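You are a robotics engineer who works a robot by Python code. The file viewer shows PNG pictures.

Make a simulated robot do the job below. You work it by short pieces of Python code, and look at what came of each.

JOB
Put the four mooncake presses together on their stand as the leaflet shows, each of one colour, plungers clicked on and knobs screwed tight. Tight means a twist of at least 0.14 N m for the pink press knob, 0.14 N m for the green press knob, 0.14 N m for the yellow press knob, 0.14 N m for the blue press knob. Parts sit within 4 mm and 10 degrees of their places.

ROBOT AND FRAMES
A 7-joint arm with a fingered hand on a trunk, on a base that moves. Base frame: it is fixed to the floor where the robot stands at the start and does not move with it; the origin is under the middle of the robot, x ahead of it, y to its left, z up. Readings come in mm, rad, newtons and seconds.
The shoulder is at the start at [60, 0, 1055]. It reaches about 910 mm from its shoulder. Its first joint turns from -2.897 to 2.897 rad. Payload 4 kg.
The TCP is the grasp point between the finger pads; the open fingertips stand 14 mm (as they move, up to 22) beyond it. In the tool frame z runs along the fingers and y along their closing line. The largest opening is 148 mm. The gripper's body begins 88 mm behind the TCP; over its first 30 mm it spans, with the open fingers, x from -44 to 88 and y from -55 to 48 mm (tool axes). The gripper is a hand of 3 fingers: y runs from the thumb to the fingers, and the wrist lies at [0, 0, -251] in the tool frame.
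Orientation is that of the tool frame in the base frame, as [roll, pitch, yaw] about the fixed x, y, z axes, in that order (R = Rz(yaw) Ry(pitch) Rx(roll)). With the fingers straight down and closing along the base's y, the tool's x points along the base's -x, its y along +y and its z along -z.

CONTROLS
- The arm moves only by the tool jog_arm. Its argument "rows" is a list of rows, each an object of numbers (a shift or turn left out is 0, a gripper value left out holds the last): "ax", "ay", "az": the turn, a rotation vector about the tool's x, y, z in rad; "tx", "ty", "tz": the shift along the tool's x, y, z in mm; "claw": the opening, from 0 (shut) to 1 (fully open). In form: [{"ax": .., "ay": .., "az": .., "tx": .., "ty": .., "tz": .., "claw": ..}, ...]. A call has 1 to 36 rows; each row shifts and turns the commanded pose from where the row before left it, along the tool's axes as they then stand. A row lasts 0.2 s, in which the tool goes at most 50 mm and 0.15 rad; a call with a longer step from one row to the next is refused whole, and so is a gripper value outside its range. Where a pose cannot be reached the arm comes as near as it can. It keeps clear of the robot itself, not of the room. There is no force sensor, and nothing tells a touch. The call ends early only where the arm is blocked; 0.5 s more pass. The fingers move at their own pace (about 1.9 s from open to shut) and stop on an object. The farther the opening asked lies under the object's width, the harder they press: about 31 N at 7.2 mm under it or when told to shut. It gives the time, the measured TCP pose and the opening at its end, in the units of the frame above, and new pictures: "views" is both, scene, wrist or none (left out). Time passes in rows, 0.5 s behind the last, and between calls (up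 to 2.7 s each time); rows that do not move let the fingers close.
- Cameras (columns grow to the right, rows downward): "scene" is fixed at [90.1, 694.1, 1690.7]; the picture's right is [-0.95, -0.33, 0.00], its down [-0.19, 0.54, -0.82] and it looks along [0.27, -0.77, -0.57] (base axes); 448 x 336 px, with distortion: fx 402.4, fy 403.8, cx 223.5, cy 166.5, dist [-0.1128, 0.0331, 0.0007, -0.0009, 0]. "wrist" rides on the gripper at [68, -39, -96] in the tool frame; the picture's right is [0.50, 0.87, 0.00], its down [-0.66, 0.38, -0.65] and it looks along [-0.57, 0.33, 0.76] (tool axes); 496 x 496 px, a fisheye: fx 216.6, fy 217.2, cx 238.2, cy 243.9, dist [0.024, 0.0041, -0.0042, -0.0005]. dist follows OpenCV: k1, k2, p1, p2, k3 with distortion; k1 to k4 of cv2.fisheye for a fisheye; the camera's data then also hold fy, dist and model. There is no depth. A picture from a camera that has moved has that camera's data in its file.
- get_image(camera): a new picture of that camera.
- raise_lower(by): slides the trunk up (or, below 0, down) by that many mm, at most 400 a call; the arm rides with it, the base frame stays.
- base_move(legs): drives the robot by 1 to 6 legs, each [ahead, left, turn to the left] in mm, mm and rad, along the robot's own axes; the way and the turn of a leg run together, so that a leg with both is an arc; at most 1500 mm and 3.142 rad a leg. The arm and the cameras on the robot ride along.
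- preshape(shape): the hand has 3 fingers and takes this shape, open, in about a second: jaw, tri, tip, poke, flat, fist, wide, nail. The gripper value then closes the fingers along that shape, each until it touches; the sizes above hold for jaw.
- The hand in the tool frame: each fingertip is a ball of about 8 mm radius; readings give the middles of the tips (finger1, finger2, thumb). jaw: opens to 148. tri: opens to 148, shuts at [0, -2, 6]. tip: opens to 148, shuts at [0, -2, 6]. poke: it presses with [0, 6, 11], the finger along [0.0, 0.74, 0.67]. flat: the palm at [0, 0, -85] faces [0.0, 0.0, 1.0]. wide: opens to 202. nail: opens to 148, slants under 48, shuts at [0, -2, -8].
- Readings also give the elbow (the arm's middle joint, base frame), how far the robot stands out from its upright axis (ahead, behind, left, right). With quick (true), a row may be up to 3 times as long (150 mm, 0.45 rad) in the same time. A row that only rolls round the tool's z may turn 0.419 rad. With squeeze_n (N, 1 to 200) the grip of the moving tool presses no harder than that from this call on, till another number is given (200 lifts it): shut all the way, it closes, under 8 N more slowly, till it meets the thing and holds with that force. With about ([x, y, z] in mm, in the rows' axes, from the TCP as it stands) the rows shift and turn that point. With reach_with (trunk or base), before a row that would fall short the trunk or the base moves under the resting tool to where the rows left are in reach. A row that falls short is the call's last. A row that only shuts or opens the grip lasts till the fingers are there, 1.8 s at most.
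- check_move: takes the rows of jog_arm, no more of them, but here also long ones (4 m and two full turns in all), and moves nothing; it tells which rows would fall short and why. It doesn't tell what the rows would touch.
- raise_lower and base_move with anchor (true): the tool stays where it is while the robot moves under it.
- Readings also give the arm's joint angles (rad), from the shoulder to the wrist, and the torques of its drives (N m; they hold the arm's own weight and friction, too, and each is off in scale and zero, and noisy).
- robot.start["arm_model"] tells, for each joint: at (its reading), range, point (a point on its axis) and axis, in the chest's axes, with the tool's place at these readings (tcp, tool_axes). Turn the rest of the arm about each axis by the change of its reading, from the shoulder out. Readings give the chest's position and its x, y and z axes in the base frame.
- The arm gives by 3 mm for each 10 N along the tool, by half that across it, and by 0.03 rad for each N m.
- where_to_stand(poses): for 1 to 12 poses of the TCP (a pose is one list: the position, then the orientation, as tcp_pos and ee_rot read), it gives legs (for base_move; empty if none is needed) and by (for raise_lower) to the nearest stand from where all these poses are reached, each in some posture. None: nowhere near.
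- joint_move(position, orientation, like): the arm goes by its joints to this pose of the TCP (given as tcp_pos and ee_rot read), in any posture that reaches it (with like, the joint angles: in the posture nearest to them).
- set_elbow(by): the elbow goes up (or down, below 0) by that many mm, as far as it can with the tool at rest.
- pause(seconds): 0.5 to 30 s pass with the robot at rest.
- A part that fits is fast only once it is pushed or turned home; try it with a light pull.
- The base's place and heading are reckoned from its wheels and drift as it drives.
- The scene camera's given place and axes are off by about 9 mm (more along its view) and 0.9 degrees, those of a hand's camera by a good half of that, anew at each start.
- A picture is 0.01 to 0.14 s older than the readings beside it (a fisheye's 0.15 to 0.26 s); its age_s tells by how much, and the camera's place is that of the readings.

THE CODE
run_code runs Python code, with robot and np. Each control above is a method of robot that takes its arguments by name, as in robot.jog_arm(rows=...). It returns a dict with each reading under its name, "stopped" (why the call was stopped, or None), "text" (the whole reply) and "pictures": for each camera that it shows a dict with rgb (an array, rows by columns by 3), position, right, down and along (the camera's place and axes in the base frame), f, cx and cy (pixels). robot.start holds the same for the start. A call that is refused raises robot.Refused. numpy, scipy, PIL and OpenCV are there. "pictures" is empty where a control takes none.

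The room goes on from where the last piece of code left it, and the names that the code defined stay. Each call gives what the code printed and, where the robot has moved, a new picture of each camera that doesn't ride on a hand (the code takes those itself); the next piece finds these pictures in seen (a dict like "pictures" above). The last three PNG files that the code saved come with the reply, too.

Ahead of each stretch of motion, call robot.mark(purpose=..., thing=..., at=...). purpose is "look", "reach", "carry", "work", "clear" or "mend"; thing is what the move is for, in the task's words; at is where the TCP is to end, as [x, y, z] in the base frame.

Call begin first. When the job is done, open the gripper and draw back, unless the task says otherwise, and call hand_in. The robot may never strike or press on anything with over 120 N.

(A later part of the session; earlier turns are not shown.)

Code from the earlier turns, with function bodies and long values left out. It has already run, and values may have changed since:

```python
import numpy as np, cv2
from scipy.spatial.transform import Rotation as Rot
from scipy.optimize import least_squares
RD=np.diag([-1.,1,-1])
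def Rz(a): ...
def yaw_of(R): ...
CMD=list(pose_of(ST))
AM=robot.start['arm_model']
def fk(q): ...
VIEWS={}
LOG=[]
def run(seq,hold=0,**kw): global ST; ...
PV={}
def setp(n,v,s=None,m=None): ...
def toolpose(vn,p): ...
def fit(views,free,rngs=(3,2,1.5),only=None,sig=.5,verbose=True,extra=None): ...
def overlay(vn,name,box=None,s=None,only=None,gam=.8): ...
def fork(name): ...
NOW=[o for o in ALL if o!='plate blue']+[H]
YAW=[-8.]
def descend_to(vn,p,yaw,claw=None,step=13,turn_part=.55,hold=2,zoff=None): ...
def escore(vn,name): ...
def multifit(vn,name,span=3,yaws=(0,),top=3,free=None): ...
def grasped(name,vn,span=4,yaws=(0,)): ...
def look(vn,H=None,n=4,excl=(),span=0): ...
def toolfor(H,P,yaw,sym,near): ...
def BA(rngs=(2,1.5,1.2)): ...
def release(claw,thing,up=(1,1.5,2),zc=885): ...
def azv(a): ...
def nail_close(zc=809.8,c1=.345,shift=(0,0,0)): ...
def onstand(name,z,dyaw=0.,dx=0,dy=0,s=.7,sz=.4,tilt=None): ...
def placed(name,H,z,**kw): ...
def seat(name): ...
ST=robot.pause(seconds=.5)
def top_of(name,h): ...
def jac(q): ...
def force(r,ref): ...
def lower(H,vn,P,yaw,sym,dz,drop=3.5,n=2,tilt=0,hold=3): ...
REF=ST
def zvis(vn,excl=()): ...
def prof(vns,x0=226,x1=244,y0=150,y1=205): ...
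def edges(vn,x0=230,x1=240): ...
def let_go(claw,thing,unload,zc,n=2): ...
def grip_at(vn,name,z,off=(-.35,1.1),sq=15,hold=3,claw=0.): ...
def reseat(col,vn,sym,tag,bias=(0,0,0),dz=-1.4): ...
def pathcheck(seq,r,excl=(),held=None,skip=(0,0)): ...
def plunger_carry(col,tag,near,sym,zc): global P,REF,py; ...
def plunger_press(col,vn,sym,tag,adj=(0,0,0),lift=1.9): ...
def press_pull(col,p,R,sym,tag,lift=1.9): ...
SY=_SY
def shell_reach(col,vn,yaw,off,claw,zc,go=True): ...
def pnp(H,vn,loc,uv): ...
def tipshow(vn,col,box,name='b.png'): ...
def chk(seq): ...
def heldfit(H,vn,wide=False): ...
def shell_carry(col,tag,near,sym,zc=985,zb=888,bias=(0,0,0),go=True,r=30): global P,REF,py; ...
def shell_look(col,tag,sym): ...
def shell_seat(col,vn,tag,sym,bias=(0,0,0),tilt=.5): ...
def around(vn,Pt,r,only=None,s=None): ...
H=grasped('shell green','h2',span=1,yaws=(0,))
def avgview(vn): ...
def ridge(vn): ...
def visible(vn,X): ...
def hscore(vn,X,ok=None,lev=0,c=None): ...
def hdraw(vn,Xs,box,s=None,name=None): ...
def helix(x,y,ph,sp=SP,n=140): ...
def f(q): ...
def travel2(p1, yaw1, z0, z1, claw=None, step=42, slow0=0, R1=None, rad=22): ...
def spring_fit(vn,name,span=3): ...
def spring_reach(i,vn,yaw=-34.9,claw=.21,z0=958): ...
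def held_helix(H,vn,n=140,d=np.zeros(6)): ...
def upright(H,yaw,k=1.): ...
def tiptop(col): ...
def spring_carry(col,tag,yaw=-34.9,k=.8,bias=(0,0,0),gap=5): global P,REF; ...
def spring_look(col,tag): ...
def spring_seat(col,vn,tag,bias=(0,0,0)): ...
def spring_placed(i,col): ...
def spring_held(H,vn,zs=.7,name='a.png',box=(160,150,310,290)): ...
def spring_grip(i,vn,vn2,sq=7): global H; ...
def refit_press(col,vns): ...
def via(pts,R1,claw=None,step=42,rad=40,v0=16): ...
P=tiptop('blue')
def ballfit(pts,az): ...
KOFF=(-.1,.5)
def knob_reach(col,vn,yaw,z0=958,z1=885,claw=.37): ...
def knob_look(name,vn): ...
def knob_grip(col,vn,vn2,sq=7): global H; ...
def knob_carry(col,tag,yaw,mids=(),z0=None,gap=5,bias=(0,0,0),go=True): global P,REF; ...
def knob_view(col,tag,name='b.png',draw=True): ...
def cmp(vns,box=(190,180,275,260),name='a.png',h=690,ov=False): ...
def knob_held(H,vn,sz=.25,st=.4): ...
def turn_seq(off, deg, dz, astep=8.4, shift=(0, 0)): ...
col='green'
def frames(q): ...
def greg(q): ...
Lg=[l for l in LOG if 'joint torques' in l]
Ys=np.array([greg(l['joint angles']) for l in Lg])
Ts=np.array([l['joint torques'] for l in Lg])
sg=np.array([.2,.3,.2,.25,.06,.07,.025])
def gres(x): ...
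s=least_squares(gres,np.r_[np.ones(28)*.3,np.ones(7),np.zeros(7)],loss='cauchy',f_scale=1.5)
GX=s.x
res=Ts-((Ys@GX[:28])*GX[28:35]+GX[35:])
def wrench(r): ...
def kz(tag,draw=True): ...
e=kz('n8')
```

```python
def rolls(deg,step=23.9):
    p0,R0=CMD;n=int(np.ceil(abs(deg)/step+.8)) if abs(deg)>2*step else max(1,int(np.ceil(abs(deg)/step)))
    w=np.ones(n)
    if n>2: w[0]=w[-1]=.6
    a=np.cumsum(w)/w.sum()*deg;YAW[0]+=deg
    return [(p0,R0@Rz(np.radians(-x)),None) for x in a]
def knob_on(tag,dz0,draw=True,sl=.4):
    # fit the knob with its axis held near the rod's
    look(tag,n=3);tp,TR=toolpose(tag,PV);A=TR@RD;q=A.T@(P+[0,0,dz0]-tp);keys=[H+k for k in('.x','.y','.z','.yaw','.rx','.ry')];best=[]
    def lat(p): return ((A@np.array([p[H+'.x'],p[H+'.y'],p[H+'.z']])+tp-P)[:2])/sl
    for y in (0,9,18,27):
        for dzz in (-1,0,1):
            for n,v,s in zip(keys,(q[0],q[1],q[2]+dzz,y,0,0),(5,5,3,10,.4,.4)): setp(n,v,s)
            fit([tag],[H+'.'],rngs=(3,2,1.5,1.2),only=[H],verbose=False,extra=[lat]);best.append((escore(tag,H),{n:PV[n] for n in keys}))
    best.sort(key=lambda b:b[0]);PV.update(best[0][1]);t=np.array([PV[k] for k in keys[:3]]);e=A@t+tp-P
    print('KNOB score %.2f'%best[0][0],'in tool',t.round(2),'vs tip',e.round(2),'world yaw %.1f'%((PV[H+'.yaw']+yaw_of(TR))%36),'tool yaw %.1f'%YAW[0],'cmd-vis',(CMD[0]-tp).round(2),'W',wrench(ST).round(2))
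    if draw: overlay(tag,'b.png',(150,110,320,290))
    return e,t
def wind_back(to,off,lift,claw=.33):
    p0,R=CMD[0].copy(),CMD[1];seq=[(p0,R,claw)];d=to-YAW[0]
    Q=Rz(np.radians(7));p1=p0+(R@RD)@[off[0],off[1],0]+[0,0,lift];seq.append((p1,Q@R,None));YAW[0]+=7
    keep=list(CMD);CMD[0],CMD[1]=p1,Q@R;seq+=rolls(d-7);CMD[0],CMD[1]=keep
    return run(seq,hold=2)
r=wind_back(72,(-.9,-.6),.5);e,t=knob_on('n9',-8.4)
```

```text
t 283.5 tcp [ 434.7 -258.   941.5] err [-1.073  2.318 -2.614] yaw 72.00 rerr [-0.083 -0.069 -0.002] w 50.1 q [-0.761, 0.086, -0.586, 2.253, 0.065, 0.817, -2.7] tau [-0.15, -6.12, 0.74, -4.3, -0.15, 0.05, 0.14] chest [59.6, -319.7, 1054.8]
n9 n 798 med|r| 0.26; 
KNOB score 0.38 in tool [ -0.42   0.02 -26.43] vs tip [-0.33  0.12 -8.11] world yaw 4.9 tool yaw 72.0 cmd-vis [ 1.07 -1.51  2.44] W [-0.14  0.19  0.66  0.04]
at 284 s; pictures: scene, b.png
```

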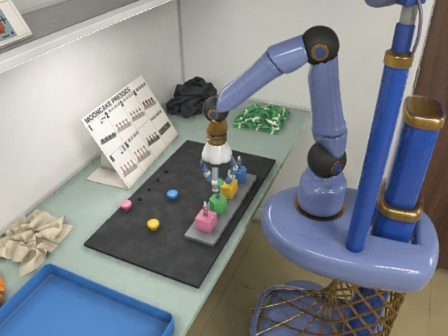

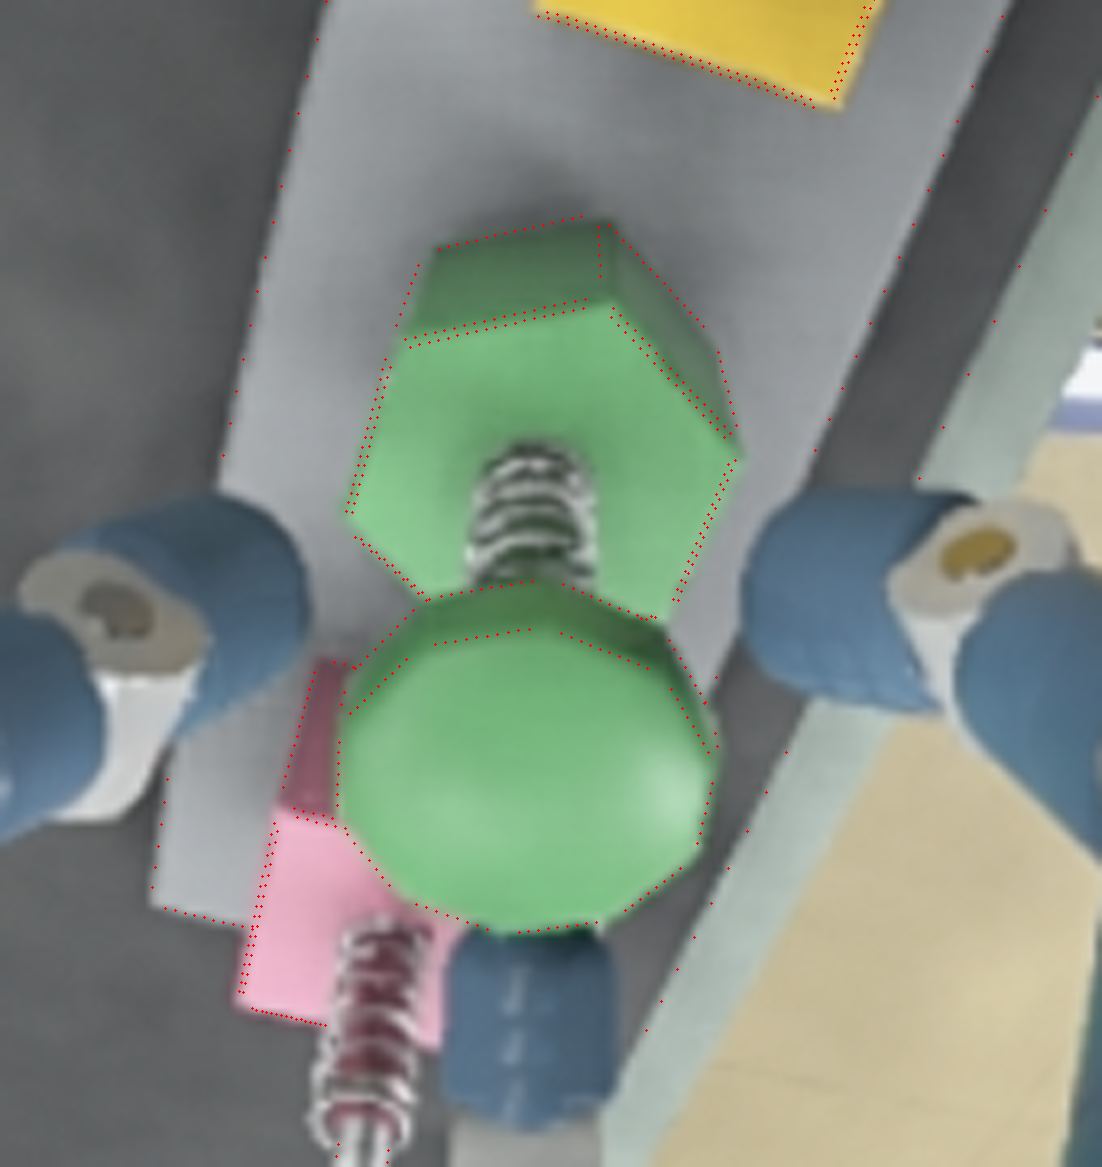

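```python
def regrip(tag,t,sq,zt=-28.3,k=.7):
    tp,TR=toolpose(tag,PV);d=(TR@RD)@np.array([t[0]-KOFF[0],t[1]-KOFF[1]*.5,0]);d=d*k if np.linalg.norm(d)>.6 else d*0;d[2]=t[2]-zt if abs(t[2]-zt)>.8 else 0
    p=CMD[0]+d;print('corr',d)
    return [(p,CMD[1],None)]*bool(np.any(d))+[(p,CMD[1],0.)]
def stroke(deg,feed):
    p0,R0=CMD[0].copy(),CMD[1];keep=list(CMD);seq=[]
    if feed:
        CMD[0],CMD[1]=p0-[0,0,feed],Rz(np.radians(-8))@R0;seq=[(CMD[0],CMD[1],None)];YAW[0]-=8;deg+=8
    seq+=rolls(deg);CMD[0],CMD[1]=keep;return seq
r=run(regrip('n9',t,3.5),hold=1,squeeze_n=3.5);print(r['fingertips'])
for k in range(4):
    r=run(stroke(-82,.8 if k%2==0 else 0));W=wrench(r);print('W',W.round(2))
    if W[3]>.085: break
robot.pause(seconds=.5);e,t=knob_on('n10',-9.5)
```

```text
corr [ 0.    -0.     1.866]
t 285.0 tcp [ 434.8 -259.3  944.9] err [-0.973  1.018 -1.08 ] yaw 71.88 rerr [-0.083 -0.069 -0.117] w 34.3 q [-0.763, 0.079, -0.586, 2.251, 0.059, 0.824, -2.691] tau [0.03, -5.67, 1.05, -4.8, -0.18, 0.15, 0.13] chest [59.7, -319.6, 1054.7]
[[22.1, 12.2, 6.0], [-20.2, 12.0, 6.4], [0.4, -25.0, 6.6]]
t 286.4 tcp [ 435.6 -258.1  944.9] err [-0.173  2.218 -0.28 ] yaw -9.95 rerr [-0.139 -0.266  0.054] w 33.4 q [-0.808, 0.082, -0.63, 2.251, 0.061, 0.822, -1.262] tau [0.1, -5.32, 0.59, -4.5, -0.09, 0.19, 0.14] chest [59.7, -319.5, 1054.7]
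W [0.08 0.26 0.8  0.05]
t 287.8 tcp [ 435.3 -258.5  944.8] err [-0.473  1.818 -0.38 ] yaw -92.11 rerr [-0.336  0.218 -0.109] w 33.4 q [-0.967, 0.099, -0.799, 2.25, 0.089, 0.827, 0.145] tau [-0.05, -5.15, 0.86, -4.02, -0.01, 0.21, 0.11] chest [59.7, -319.6, 1055.0]
W [ 0.3  -0.26  1.23  0.02]
t 289.2 tcp [ 433.6 -259.8  945.3] err [-2.173  0.518  0.92 ] yaw -174.10 rerr [-0.228  0.207 -0.098] w 33.4 q [-1.159, 0.131, -1.011, 2.25, 0.145, 0.829, 1.517] tau [-0.18, -4.22, 0.85, -4.3, 0.02, 0.0, 0.09] chest [59.7, -319.7, 1055.5]
W [-0.42 -0.63  2.06 -0.01]
t 290.6 tcp [ 434.  -258.6  943.4] err [-1.773  1.718 -0.98 ] yaw 103.85 rerr [-0.203  0.103 -0.146] w 32.9 q [-1.45, 0.274, -1.379, 2.253, 0.351, 0.867, 2.742] tau [0.56, -4.02, -0.68, -4.58, 0.01, 0.04, 0.1] chest [59.5, -319.1, 1055.1]
W [-0.27 -0.03 -0.45  0.02]
n10 n 856 med|r| 0.41; 
KNOB score 0.36 in tool [  0.14  -0.42 -29.53] vs tip [-0.26  0.08 -9.5 ] world yaw 1.0 tool yaw -256.0 cmd-vis [ 1.51 -0.91  0.99] W [-0.27 -0.03 -0.45  0.02]
at 291 s; pictures: scene, b.png
```

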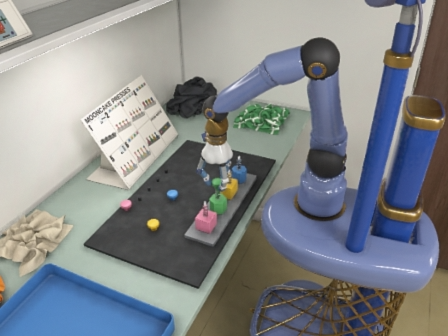

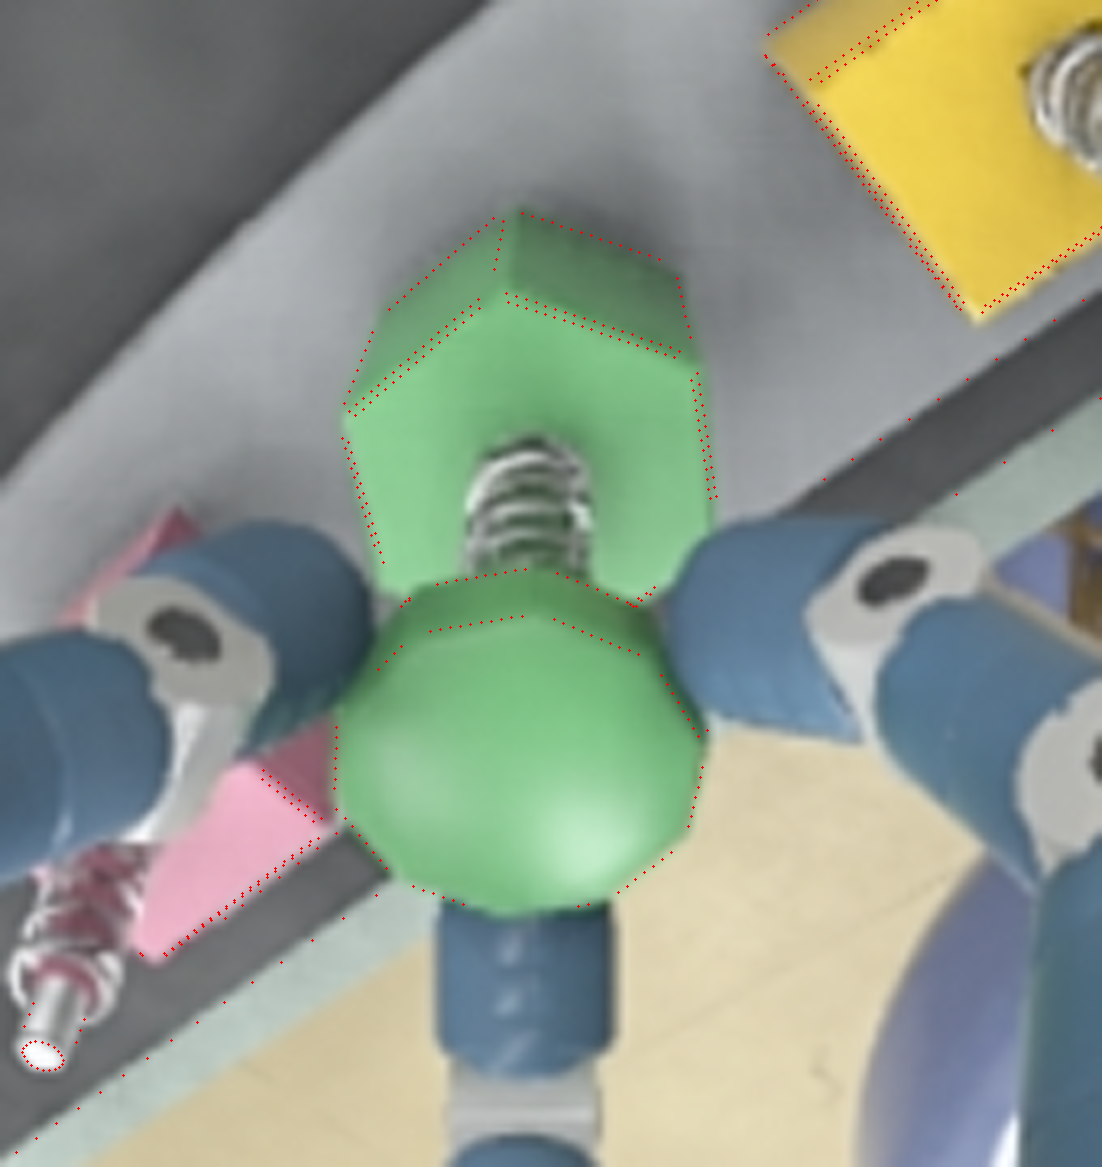

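```python
TOT={'green':318+328}
r=wind_back(78,(0,0),.3);e,t=knob_on('n11',-9.4)
r=run(regrip('n11',t,3.5),hold=1,squeeze_n=3.5);print(r['fingertips'])
for k in range(4):
    r=run(stroke(-87,.6 if k%2==0 else 0));W=wrench(r);print('W',W.round(2));TOT['green']+=87
    if W[3]>.085: break
robot.pause(seconds=.5);e,t=knob_on('n12',-10.6)
```

```text
t 295.9 tcp [ 433.5 -260.1  943. ] err [-2.273  0.218 -1.68 ] yaw 78.13 rerr [-0.063 -0.021  0.128] w 48.2 q [-0.773, 0.086, -0.599, 2.251, 0.063, 0.822, -2.806] tau [0.38, -6.33, 1.03, -4.47, -0.18, 0.02, 0.12] chest [59.7, -319.7, 1054.8]
n11 n 927 med|r| 0.30; 
KNOB score 0.44 in tool [  0.36   0.21 -29.03] vs tip [-0.32  0.2  -9.72] world yaw 4.0 tool yaw 78.0 cmd-vis [ 1.07 -0.83  2.01] W [-0.27  0.36  0.08  0.02]
corr [0. 0. 0.]
t 297.3 tcp [ 433.7 -259.9  943. ] err [-2.073  0.418 -1.68 ] yaw 78.01 rerr [-0.063 -0.021  0.014] w 33.8 q [-0.773, 0.086, -0.599, 2.251, 0.063, 0.82, -2.803] tau [0.03, -6.01, 0.96, -4.15, -0.13, 0.24, 0.09] chest [59.8, -319.6, 1054.8]
[[22.1, 13.0, 5.7], [-22.4, 13.3, 5.7], [-0.1, -23.5, 6.3]]
t 298.9 tcp [ 433.1 -260.2  942.8] err [-2.673  0.118 -1.28 ] yaw -9.09 rerr [-0.183 -0.203 -0.087] w 33.0 q [-0.824, 0.086, -0.651, 2.255, 0.065, 0.817, -1.286] tau [0.24, -5.92, 0.93, -4.03, 0.0, 0.1, 0.16] chest [59.7, -319.6, 1054.8]
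W [-0.02 -0.2   1.05  0.07]
t 300.4 tcp [ 435.  -258.5  942.4] err [-0.773  1.818 -1.68 ] yaw -95.89 rerr [-0.231 -0.01   0.11 ] w 32.8 q [-1.002, 0.105, -0.838, 2.255, 0.101, 0.82, 0.195] tau [-0.14, -5.3, 0.69, -4.01, -0.27, -0.07, 0.14] chest [59.7, -319.5, 1055.0]
W [-0.77  0.53  1.82  0.02]
t 302.2 tcp [ 434.9 -259.5  942.5] err [-0.873  0.818 -0.98 ] yaw 176.79 rerr [-0.04  -0.113 -0.209] w 32.7 q [-1.232, 0.147, -1.096, 2.255, 0.176, 0.826, 1.642] tau [0.58, -4.22, -0.1, -4.13, -0.31, 0.09, 0.09] chest [59.7, -319.4, 1054.9]
W [-0.04  1.41  0.59 -0.  ]
t 303.7 tcp [ 434.7 -259.5  942.4] err [-1.073  0.818 -1.08 ] yaw 89.82 rerr [ 0.114 -0.378 -0.184] w 32.8 q [-1.51, 0.428, -1.517, 2.258, 0.545, 0.927, 2.793] tau [-0.32, -4.32, -1.77, -3.49, -0.19, 0.2, 0.17] chest [59.8, -319.5, 1055.0]
W [0.79 0.31 0.55 0.07]
n12 n 877 med|r| 0.31; 
KNOB score 0.44 in tool [  0.27   0.95 -28.88] vs tip [ -0.91  -0.23 -10.2 ] world yaw 14.8 tool yaw -270.0 cmd-vis [ 1.05 -0.47  1.44] W [0.79 0.31 0.55 0.07]
at 304 s; pictures: scene, b.png
```

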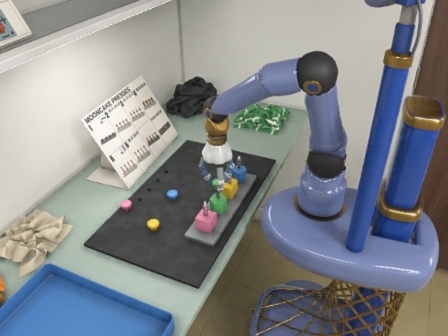

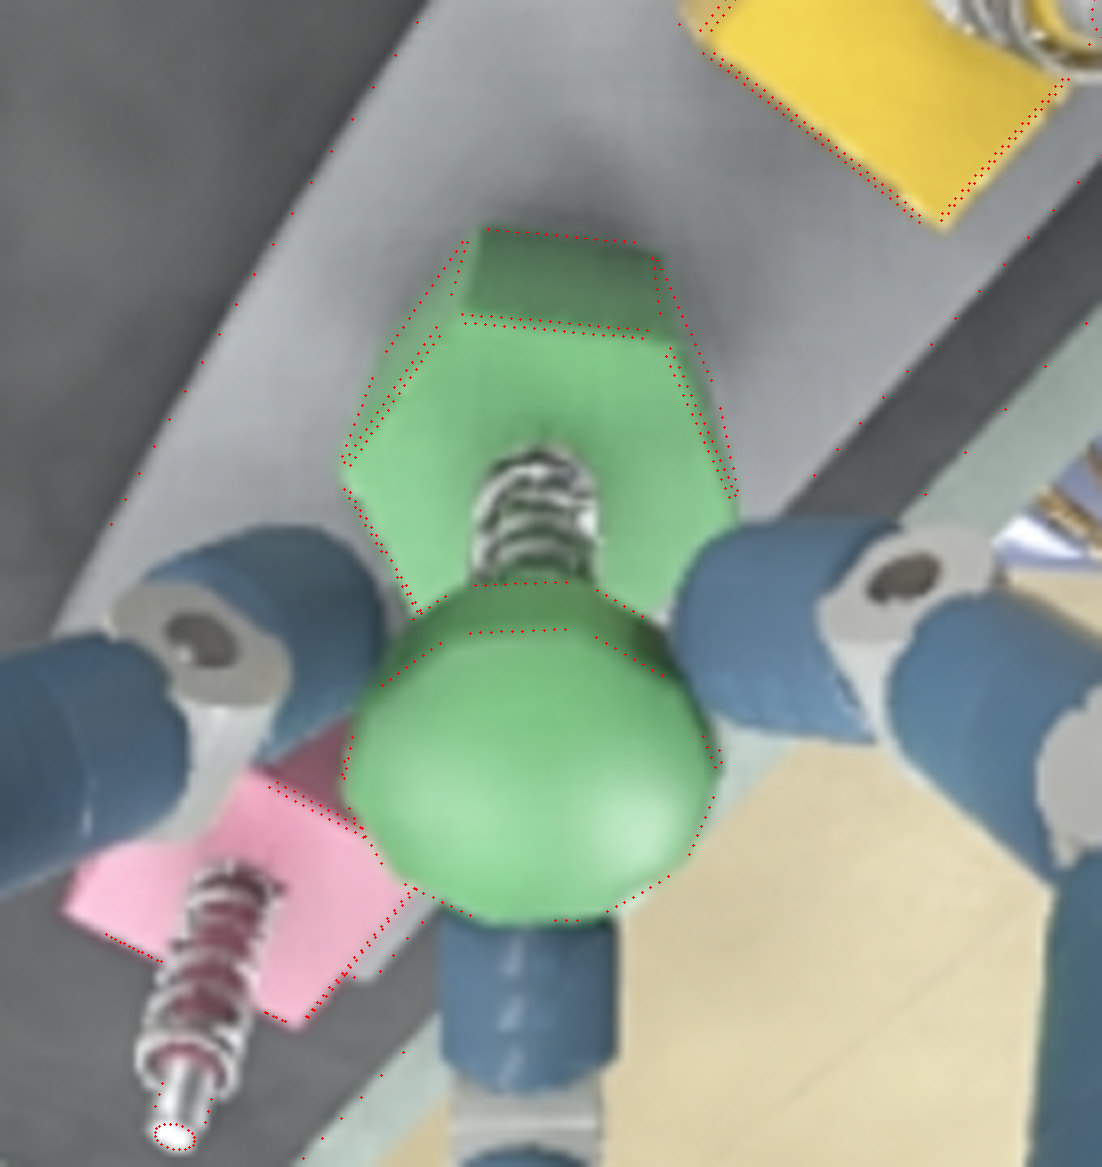

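```python
r=wind_back(72,(0,0),0);e,t=knob_on('n13',-10.6)
r=run(regrip('n13',t,6),hold=1,squeeze_n=6);print(r['fingertips'])
r=run(stroke(-14,0),hold=1);print('W',wrench(r).round(2));e,t=knob_on('n14',-10.6)
```

```text
t 309.0 tcp [ 433.9 -259.3  942.2] err [-1.873  1.018 -1.28 ] yaw 72.17 rerr [-0.1   -0.124  0.169] w 50.0 q [-0.812, 0.087, -0.637, 2.257, 0.066, 0.817, -2.702] tau [0.39, -5.43, 1.21, -4.75, -0.06, 0.07, 0.12] chest [59.7, -319.6, 1054.8]
n13 n 822 med|r| 0.26; 
KNOB score 0.38 in tool [  0.61  -0.2  -29.22] vs tip [ -0.43   0.11 -10.57] world yaw 15.7 tool yaw 72.0 cmd-vis [ 1.75 -0.62  1.46] W [-0.21 -0.14  0.72  0.03]
corr [ 0.452  0.379 -0.923]
t 310.7 tcp [ 433.6 -257.7  941.3] err [-2.626  2.239 -1.257] yaw 72.06 rerr [-0.155 -0.106  0.055] w 34.9 q [-0.81, 0.091, -0.635, 2.253, 0.07, 0.815, -2.704] tau [-0.01, -6.09, 0.98, -4.97, -0.1, 0.08, 0.1] chest [59.7, -319.6, 1054.8]
[[21.9, 11.8, 5.7], [-20.9, 12.9, 6.0], [0.3, -25.1, 6.4]]
t 311.6 tcp [ 433.5 -257.6  941.1] err [-2.726  2.339 -1.457] yaw 58.13 rerr [-0.212  0.092  0.132] w 35.7 q [-0.819, 0.093, -0.646, 2.253, 0.072, 0.817, -2.463] tau [0.53, -5.64, 0.8, -4.86, -0.05, 0.0, 0.09] chest [59.7, -319.6, 1054.8]
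W [-0.53  0.04  0.41  0.01]
n14 n 757 med|r| 0.34; 
KNOB score 0.38 in tool [ -0.36   0.13 -28.29] vs tip [  0.11   0.12 -10.29] world yaw 5.2 tool yaw 58.0 cmd-vis [ 0.9  -1.06  1.21] W [-0.53  0.04  0.41  0.01]
at 312 s; pictures: scene, b.png
```

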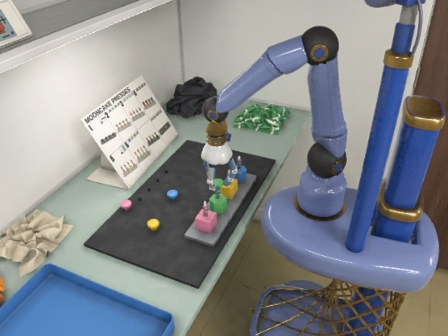

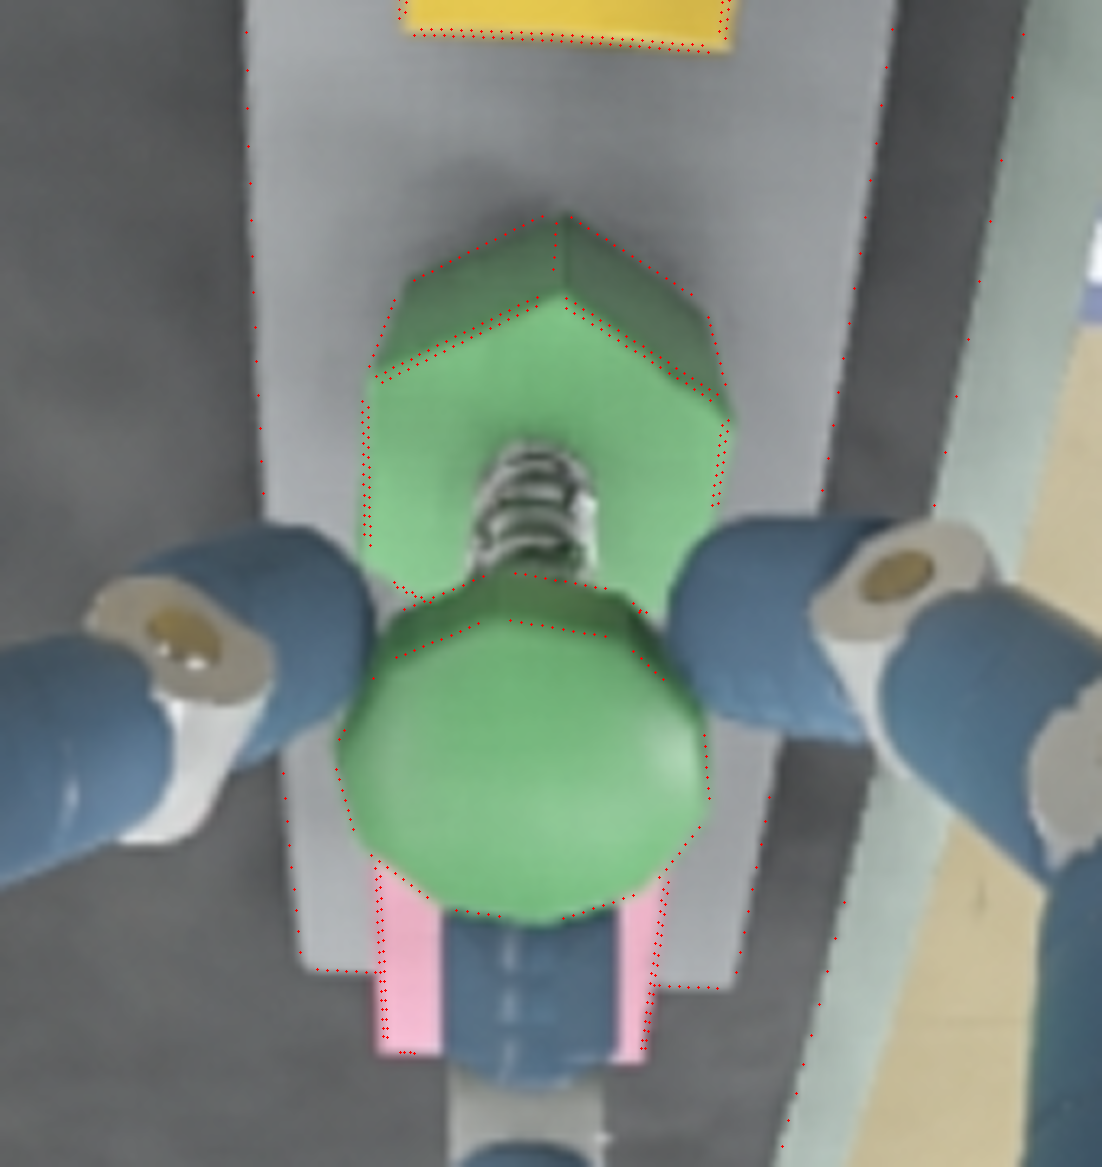

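```python
TOT['green']+=12
for k in range(4):
    r=run(stroke(-80,.6 if k%2==0 else 0));W=wrench(r);print('W',W.round(2));TOT['green']+=80
    if W[3]>.085: break
robot.pause(seconds=.5);e,t=knob_on('n15',-11.5);print(TOT,ST['fingertips'])
```

```text
t 313.3 tcp [ 434.3 -258.4  940.9] err [-1.926  1.539 -1.057] yaw -21.92 rerr [-0.277 -0.136  0.079] w 35.9 q [-0.963, 0.106, -0.796, 2.258, 0.098, 0.808, -1.089] tau [0.57, -5.58, 0.81, -4.43, -0.04, 0.11, 0.2] chest [59.7, -319.4, 1055.7]
W [-0.1   0.14 -0.04  0.11]
n15 n 1021 med|r| 0.32; 
KNOB score 0.39 in tool [  0.23  -0.28 -28.04] vs tip [ -0.05   0.82 -10.76] world yaw 2.9 tool yaw -22.0 cmd-vis [ 1.65 -1.89  1.32] W [-0.1   0.14 -0.04  0.11]
{'green': 1086} [[22.0, 9.8, 6.2], [-20.1, 12.7, 5.3], [0.4, -24.8, 5.4]]
at 314 s; pictures: scene, b.png
```

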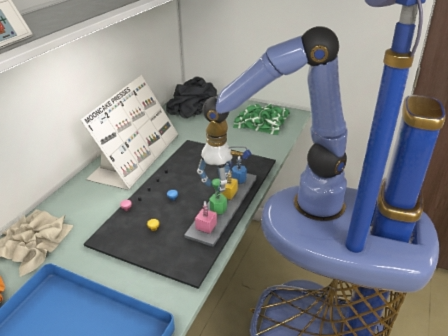

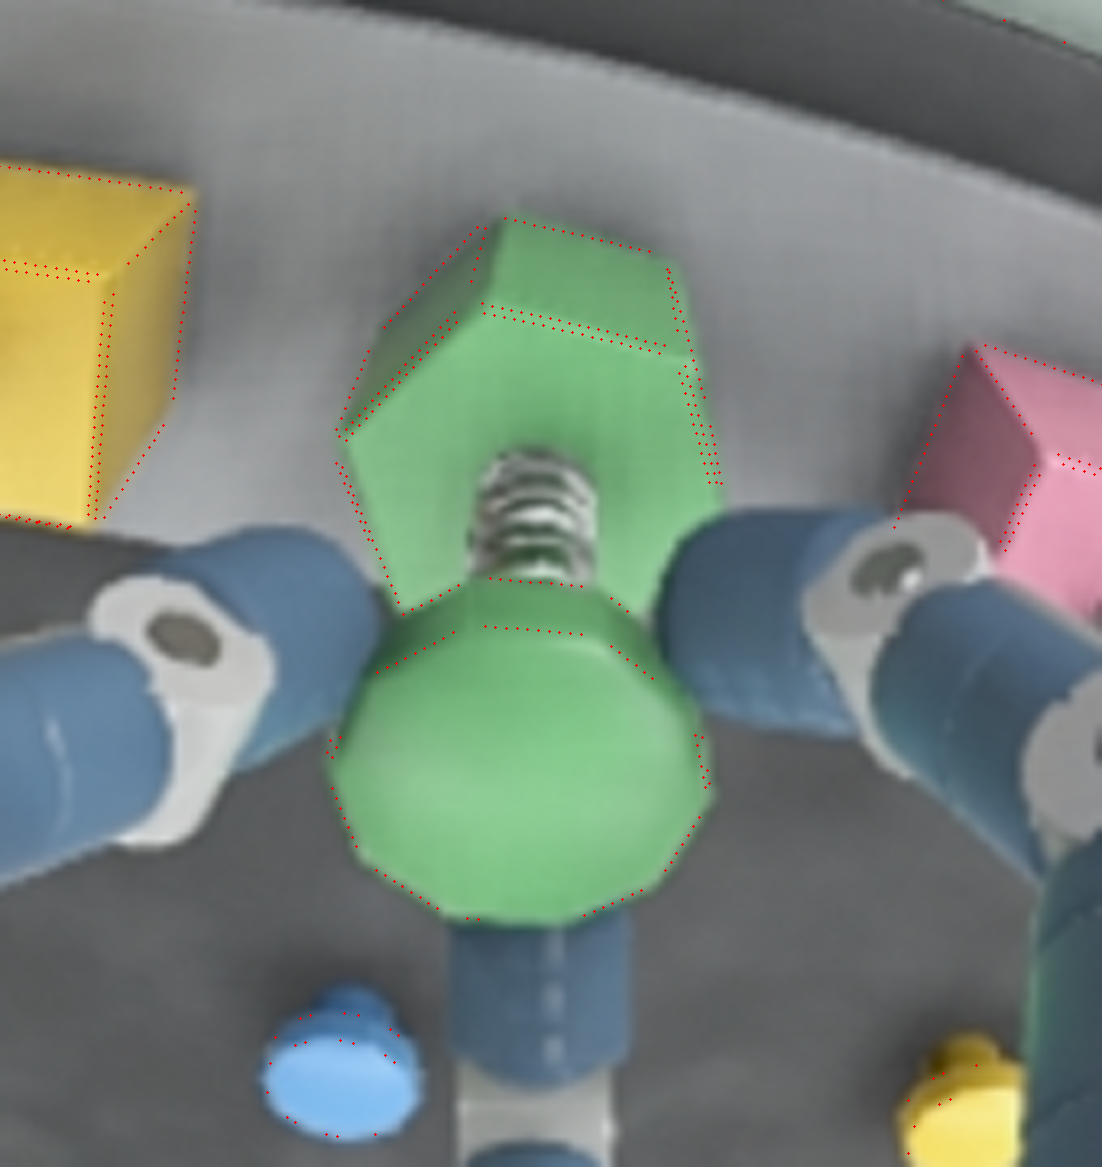

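```python
def twist(r): return r['joint torques'][6]-.11
r=run([(CMD[0],CMD[1],0.)]+rolls(-5),squeeze_n=12);print('twist',twist(r),r['fingertips']);TOT['green']+=5
for k in range(4):
    if twist(r)>.215: break
    r=run(rolls(-5));print('twist %.2f'%twist(r),r['fingertips']);TOT['green']+=5
T=[twist(robot.pause(seconds=.5)) for k in range(2)];print(T)
e,t=knob_on('n16',-10.8);print(TOT)
```

```text
t 314.5 tcp [ 433.9 -258.5  940.7] err [-2.326  1.439 -1.257] yaw -26.91 rerr [-0.288 -0.239  0.094] w 35.3 q [-0.967, 0.106, -0.799, 2.258, 0.098, 0.81, -1.004] tau [-0.05, -5.38, 0.4, -4.63, 0.02, 0.11, 0.26] chest [59.7, -319.6, 1055.6]
twist 0.15000000000000002 [[20.3, 10.4, 4.3], [-21.1, 13.3, 4.7], [0.6, -24.5, 4.9]]
t 315.0 tcp [ 433.9 -258.5  940.7] err [-2.326  1.439 -1.257] yaw -31.66 rerr [-0.386 -0.232  0.338] w 35.3 q [-0.972, 0.106, -0.805, 2.258, 0.099, 0.81, -0.922] tau [-0.05, -4.88, 0.42, -4.53, 0.08, 0.12, 0.32] chest [59.7, -319.6, 1055.6]
twist 0.21 [[20.3, 10.4, 4.3], [-21.1, 13.3, 4.7], [0.6, -24.5, 4.9]]
t 315.5 tcp [ 433.9 -258.4  940.6] err [-2.326  1.539 -1.357] yaw -36.42 rerr [-0.451 -0.164  0.582] w 35.7 q [-0.977, 0.108, -0.81, 2.258, 0.099, 0.81, -0.838] tau [-0.34, -5.55, 0.41, -4.21, 0.01, 0.06, 0.36] chest [59.7, -319.6, 1055.6]
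twist 0.25 [[20.3, 10.4, 4.3], [-21.5, 11.5, 4.9], [0.6, -24.5, 4.9]]
[0.24, 0.24]
n16 n 975 med|r| 0.35; 
KNOB score 0.43 in tool [  0.98  -0.16 -27.97] vs tip [  0.05   0.68 -11.26] world yaw 24.3 tool yaw -37.0 cmd-vis [ 2.16 -2.13  1.89] W [-0.22 -0.13  0.51  0.25]
{'green': 1101}
at 317 s; pictures: scene, b.png
```

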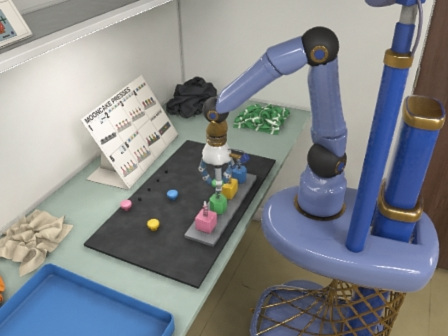

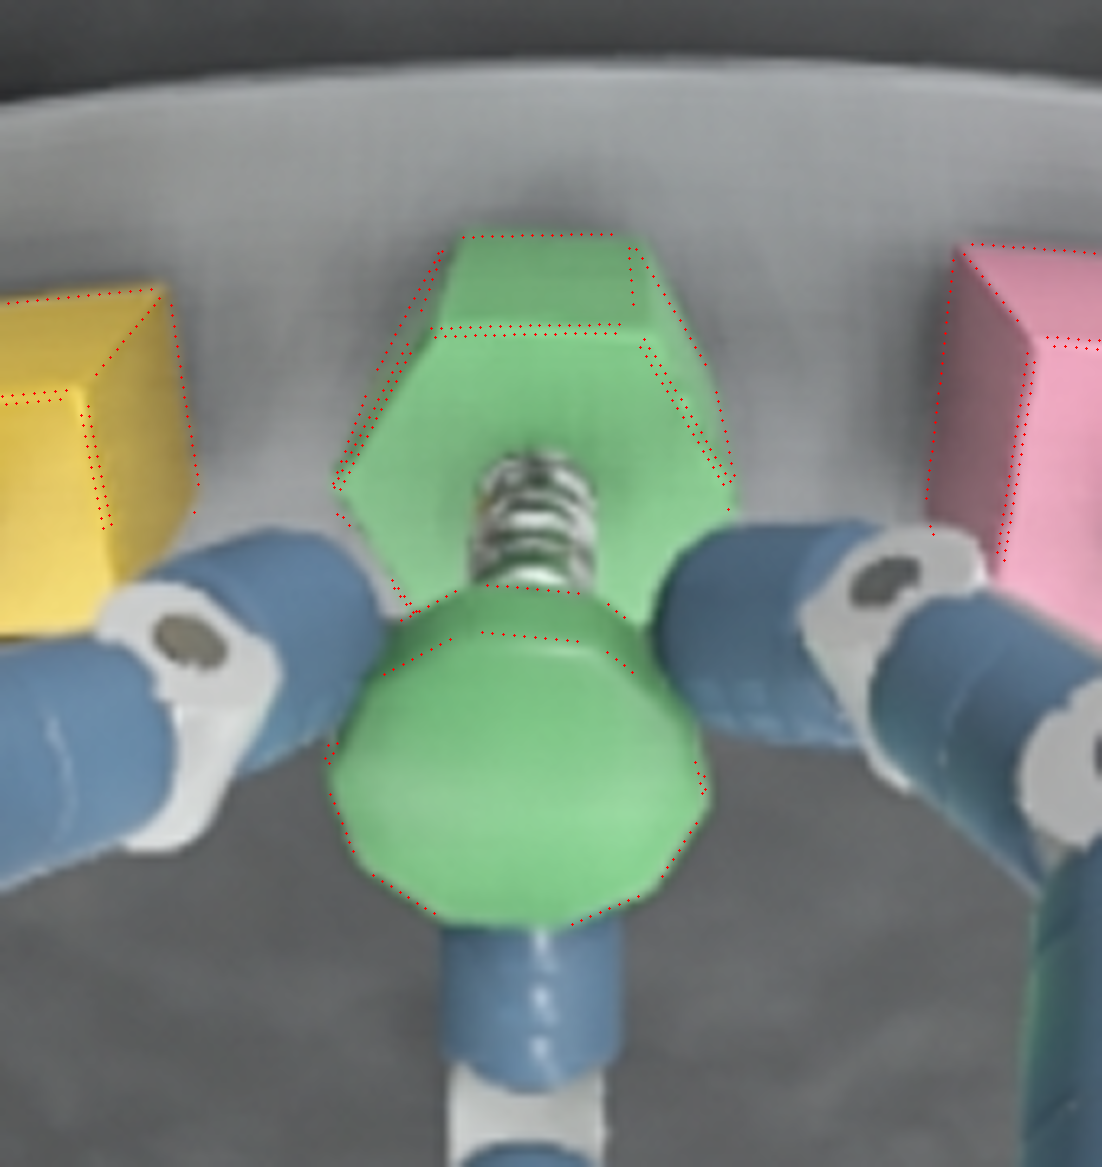

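```python
def knob_done(col,dz,yaw):
    name='knob '+col;fork(name);onstand(name,P[2]+dz-PV['mat_z'],dyaw=yaw-SY,s=1.,sz=.8);NOW.remove(H);NOW.append(name)
let_go(.34,'green knob',0,968,n=1)
e,t=knob_on('n17',-10.9)
knob_done('green',-10.8,PV[H+'.yaw']+YAW[0])
old=fork('shell green');VIEWS['n17']['objs']=['shell green' if o==old else o for o in VIEWS['n17']['objs']];fit(['n17'],['shell green.x','shell green.y','shell green.yaw'],only=['shell green']);seat('shell green')
knob_reach('pink','m1',38,z0=970,z1=885)
```

```text
t 317.7 tcp [ 433.9 -258.4  940.4] err [-2.326  1.539 -1.557] yaw -36.76 rerr [-0.211 -0.129  0.239] w 51.4 q [-0.977, 0.108, -0.81, 2.258, 0.099, 0.81, -0.831] tau [-0.01, -5.32, 0.83, -4.42, -0.12, 0.16, 0.1] chest [59.7, -319.6, 1055.6]
n17 n 1012 med|r| 0.34; 
KNOB score 0.46 in tool [  0.88  -0.25 -27.76] vs tip [  0.13   0.58 -11.29] world yaw 24.5 tool yaw -37.0 cmd-vis [ 1.92 -2.07  2.14] W [ 0.06 -0.02  0.12  0.  ]
n17 n 238 med|r| 0.32; 
shell green on post: dx 0.11 dy 0.43 z-post -24.45 yaw -4.17 sd [np.float64(0.16), np.float64(0.14), 0, np.float64(0.56)]
min clearance (52.2, 'knob green', 3) of 13
[ 737.828 -184.321  835.869] [(9.8, 'knob pink'), (77.1, 'knob yellow')]
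t 321.0 tcp [ 737.2 -182.5  833.7] err [-0.628  1.821 -2.469] yaw 38.14 rerr [-0.107 -0.011  0.136] w 55.7 q [-0.354, 1.14, -0.337, 0.829, 0.325, 1.215, -2.147] tau [-0.1, -19.64, -0.46, -5.13, -0.14, 0.05, 0.09] chest [59.9, -319.5, 1055.4]
m1 n 128 med|r| 0.13; 
scores [0.26, 0.27, 0.29] knob pink.x=737.59(0.06) knob pink.y=-183.93(0.06) knob pink.yaw=13.90(0.84) knob pink.z=0.00(0.00)
knob in tool [  0.543  -0.65  -26.739]
at 321 s; pictures: scene, b.png, a.png
```

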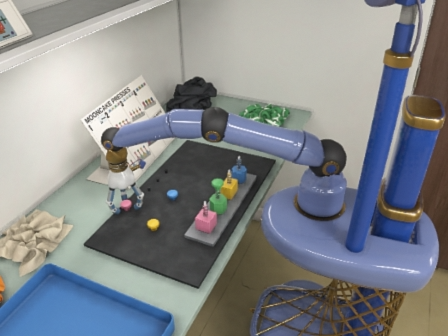

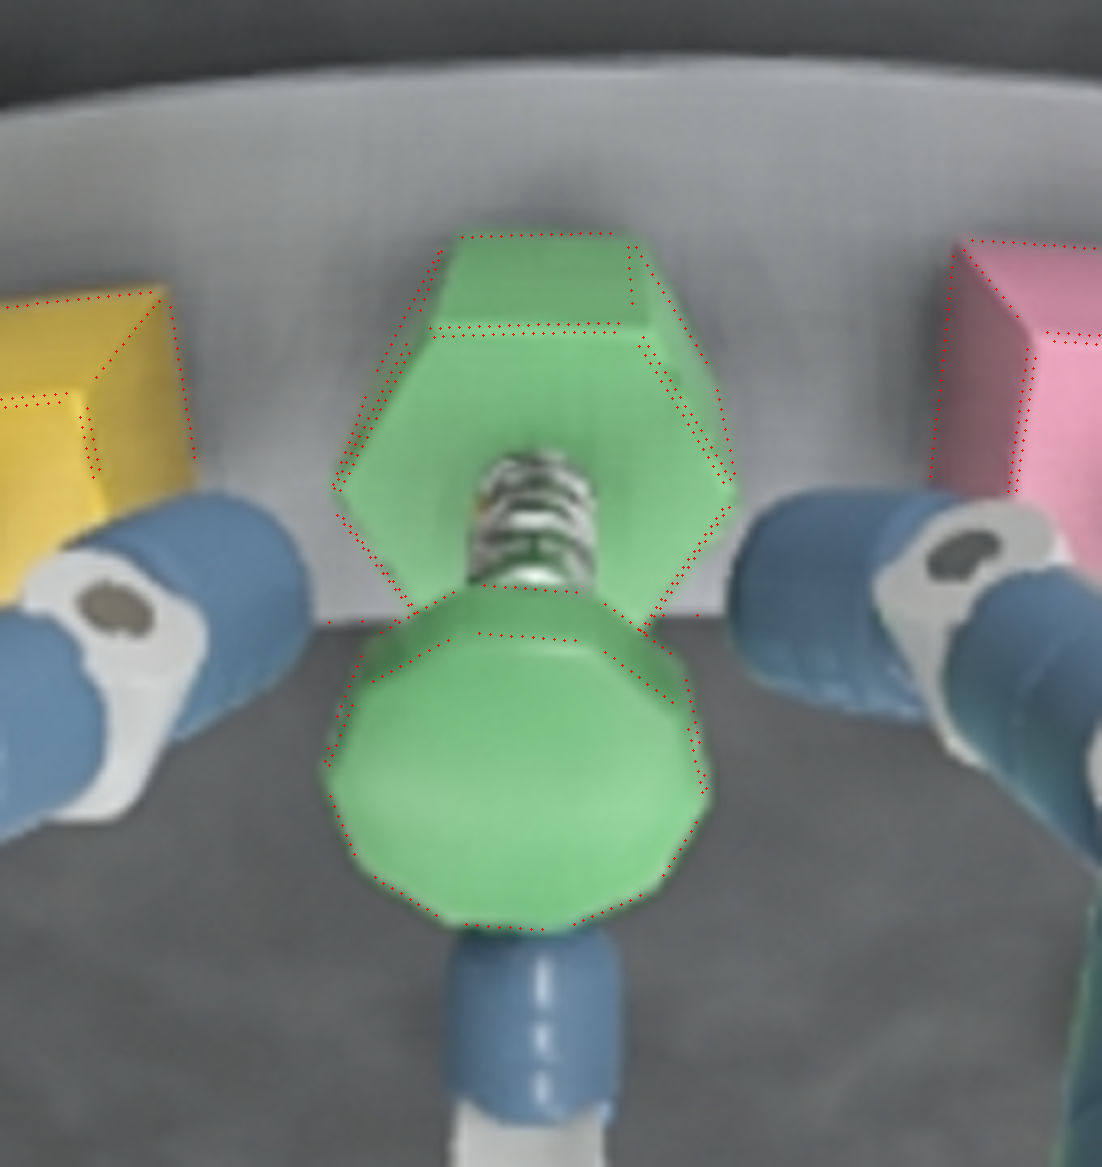

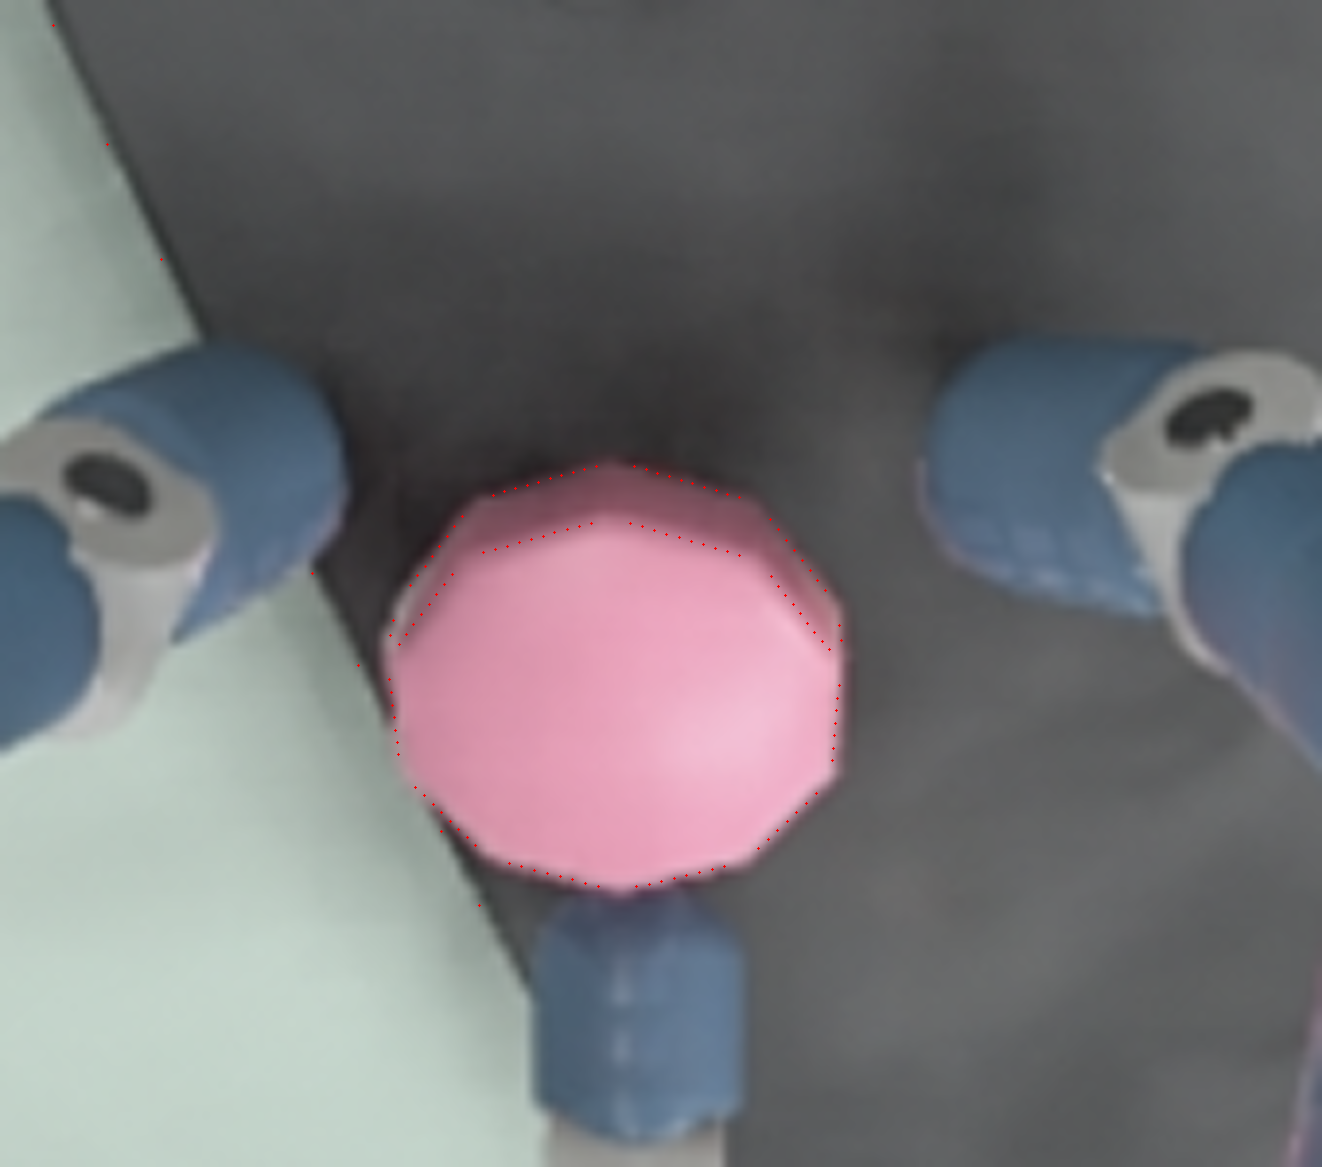

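```python
col='pink'
knob_grip('pink','m1','m2')
if 30<ST['grip_width']<40: e=knob_carry('pink','m3',70)
```

```text
corr [ 1.215 -0.581  1.962]
t 322.9 tcp [ 737.4 -182.6  836.8] err [-1.643  2.302 -1.331] yaw 38.14 rerr [-0.107 -0.011  0.136] w 34.2 q [-0.354, 1.136, -0.337, 0.827, 0.323, 1.218, -2.147] tau [0.13, -19.37, -0.58, -5.62, -0.12, 0.14, 0.11] chest [59.9, -319.5, 1055.4]
[[20.6, 13.0, 5.0], [-21.3, 11.8, 5.3], [-0.3, -24.4, 6.0]]
m2 n 129 med|r| 0.12; 
scores [0.21, 0.22, 0.23] knob pink.x=737.10(0.07) knob pink.y=-183.25(0.06) knob pink.yaw=13.67(0.95) knob pink.z=0.00(0.00)
H knob pink.x=-0.03(0.00) H knob pink.y=0.36(0.00) H knob pink.yaw=-24.51(0.00) H knob pink.z=-29.11(0.00) H knob pink.rx=0.00(0.00) H knob pink.ry=0.00(0.00)
scores [0.21, 0.22, 0.23] H knob pink.x=-0.05(0.21) H knob pink.y=0.28(0.16) H knob pink.yaw=-24.30(1.01) H knob pink.z=-29.07(0.20) H knob pink.rx=-0.08(0.34) H knob pink.ry=-0.05(0.30)
min clearance (15.1, 'held-plunger pink', 9) of 12
t 326.0 tcp [ 439.4 -168.   957.5] err [-3.437  1.864  0.074] yaw 69.88 rerr [ 0.012  0.032 -0.122] w 33.4 q [-0.709, 0.14, -0.281, 2.122, 0.051, 0.883, -2.395] tau [0.27, -7.43, 0.91, -5.18, -0.13, 0.15, 0.08] chest [59.8, -319.5, 1055.3]
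[6.283, -0.524]
m3 n 732 med|r| 0.26; 
scores [0.29, 0.3, 0.3] H knob pink.x=-0.12(0.21) H knob pink.y=-0.08(0.16) H knob pink.yaw=-23.26(1.09) H knob pink.z=-29.09(0.21) H knob pink.rx=-0.03(0.35) H knob pink.ry=0.16(0.31)
part-target [-2.5    0.405  3.878] yaw err 0.00 tilt [-0.057  0.028]
at 326 s; pictures: scene, a.png, b.png
```

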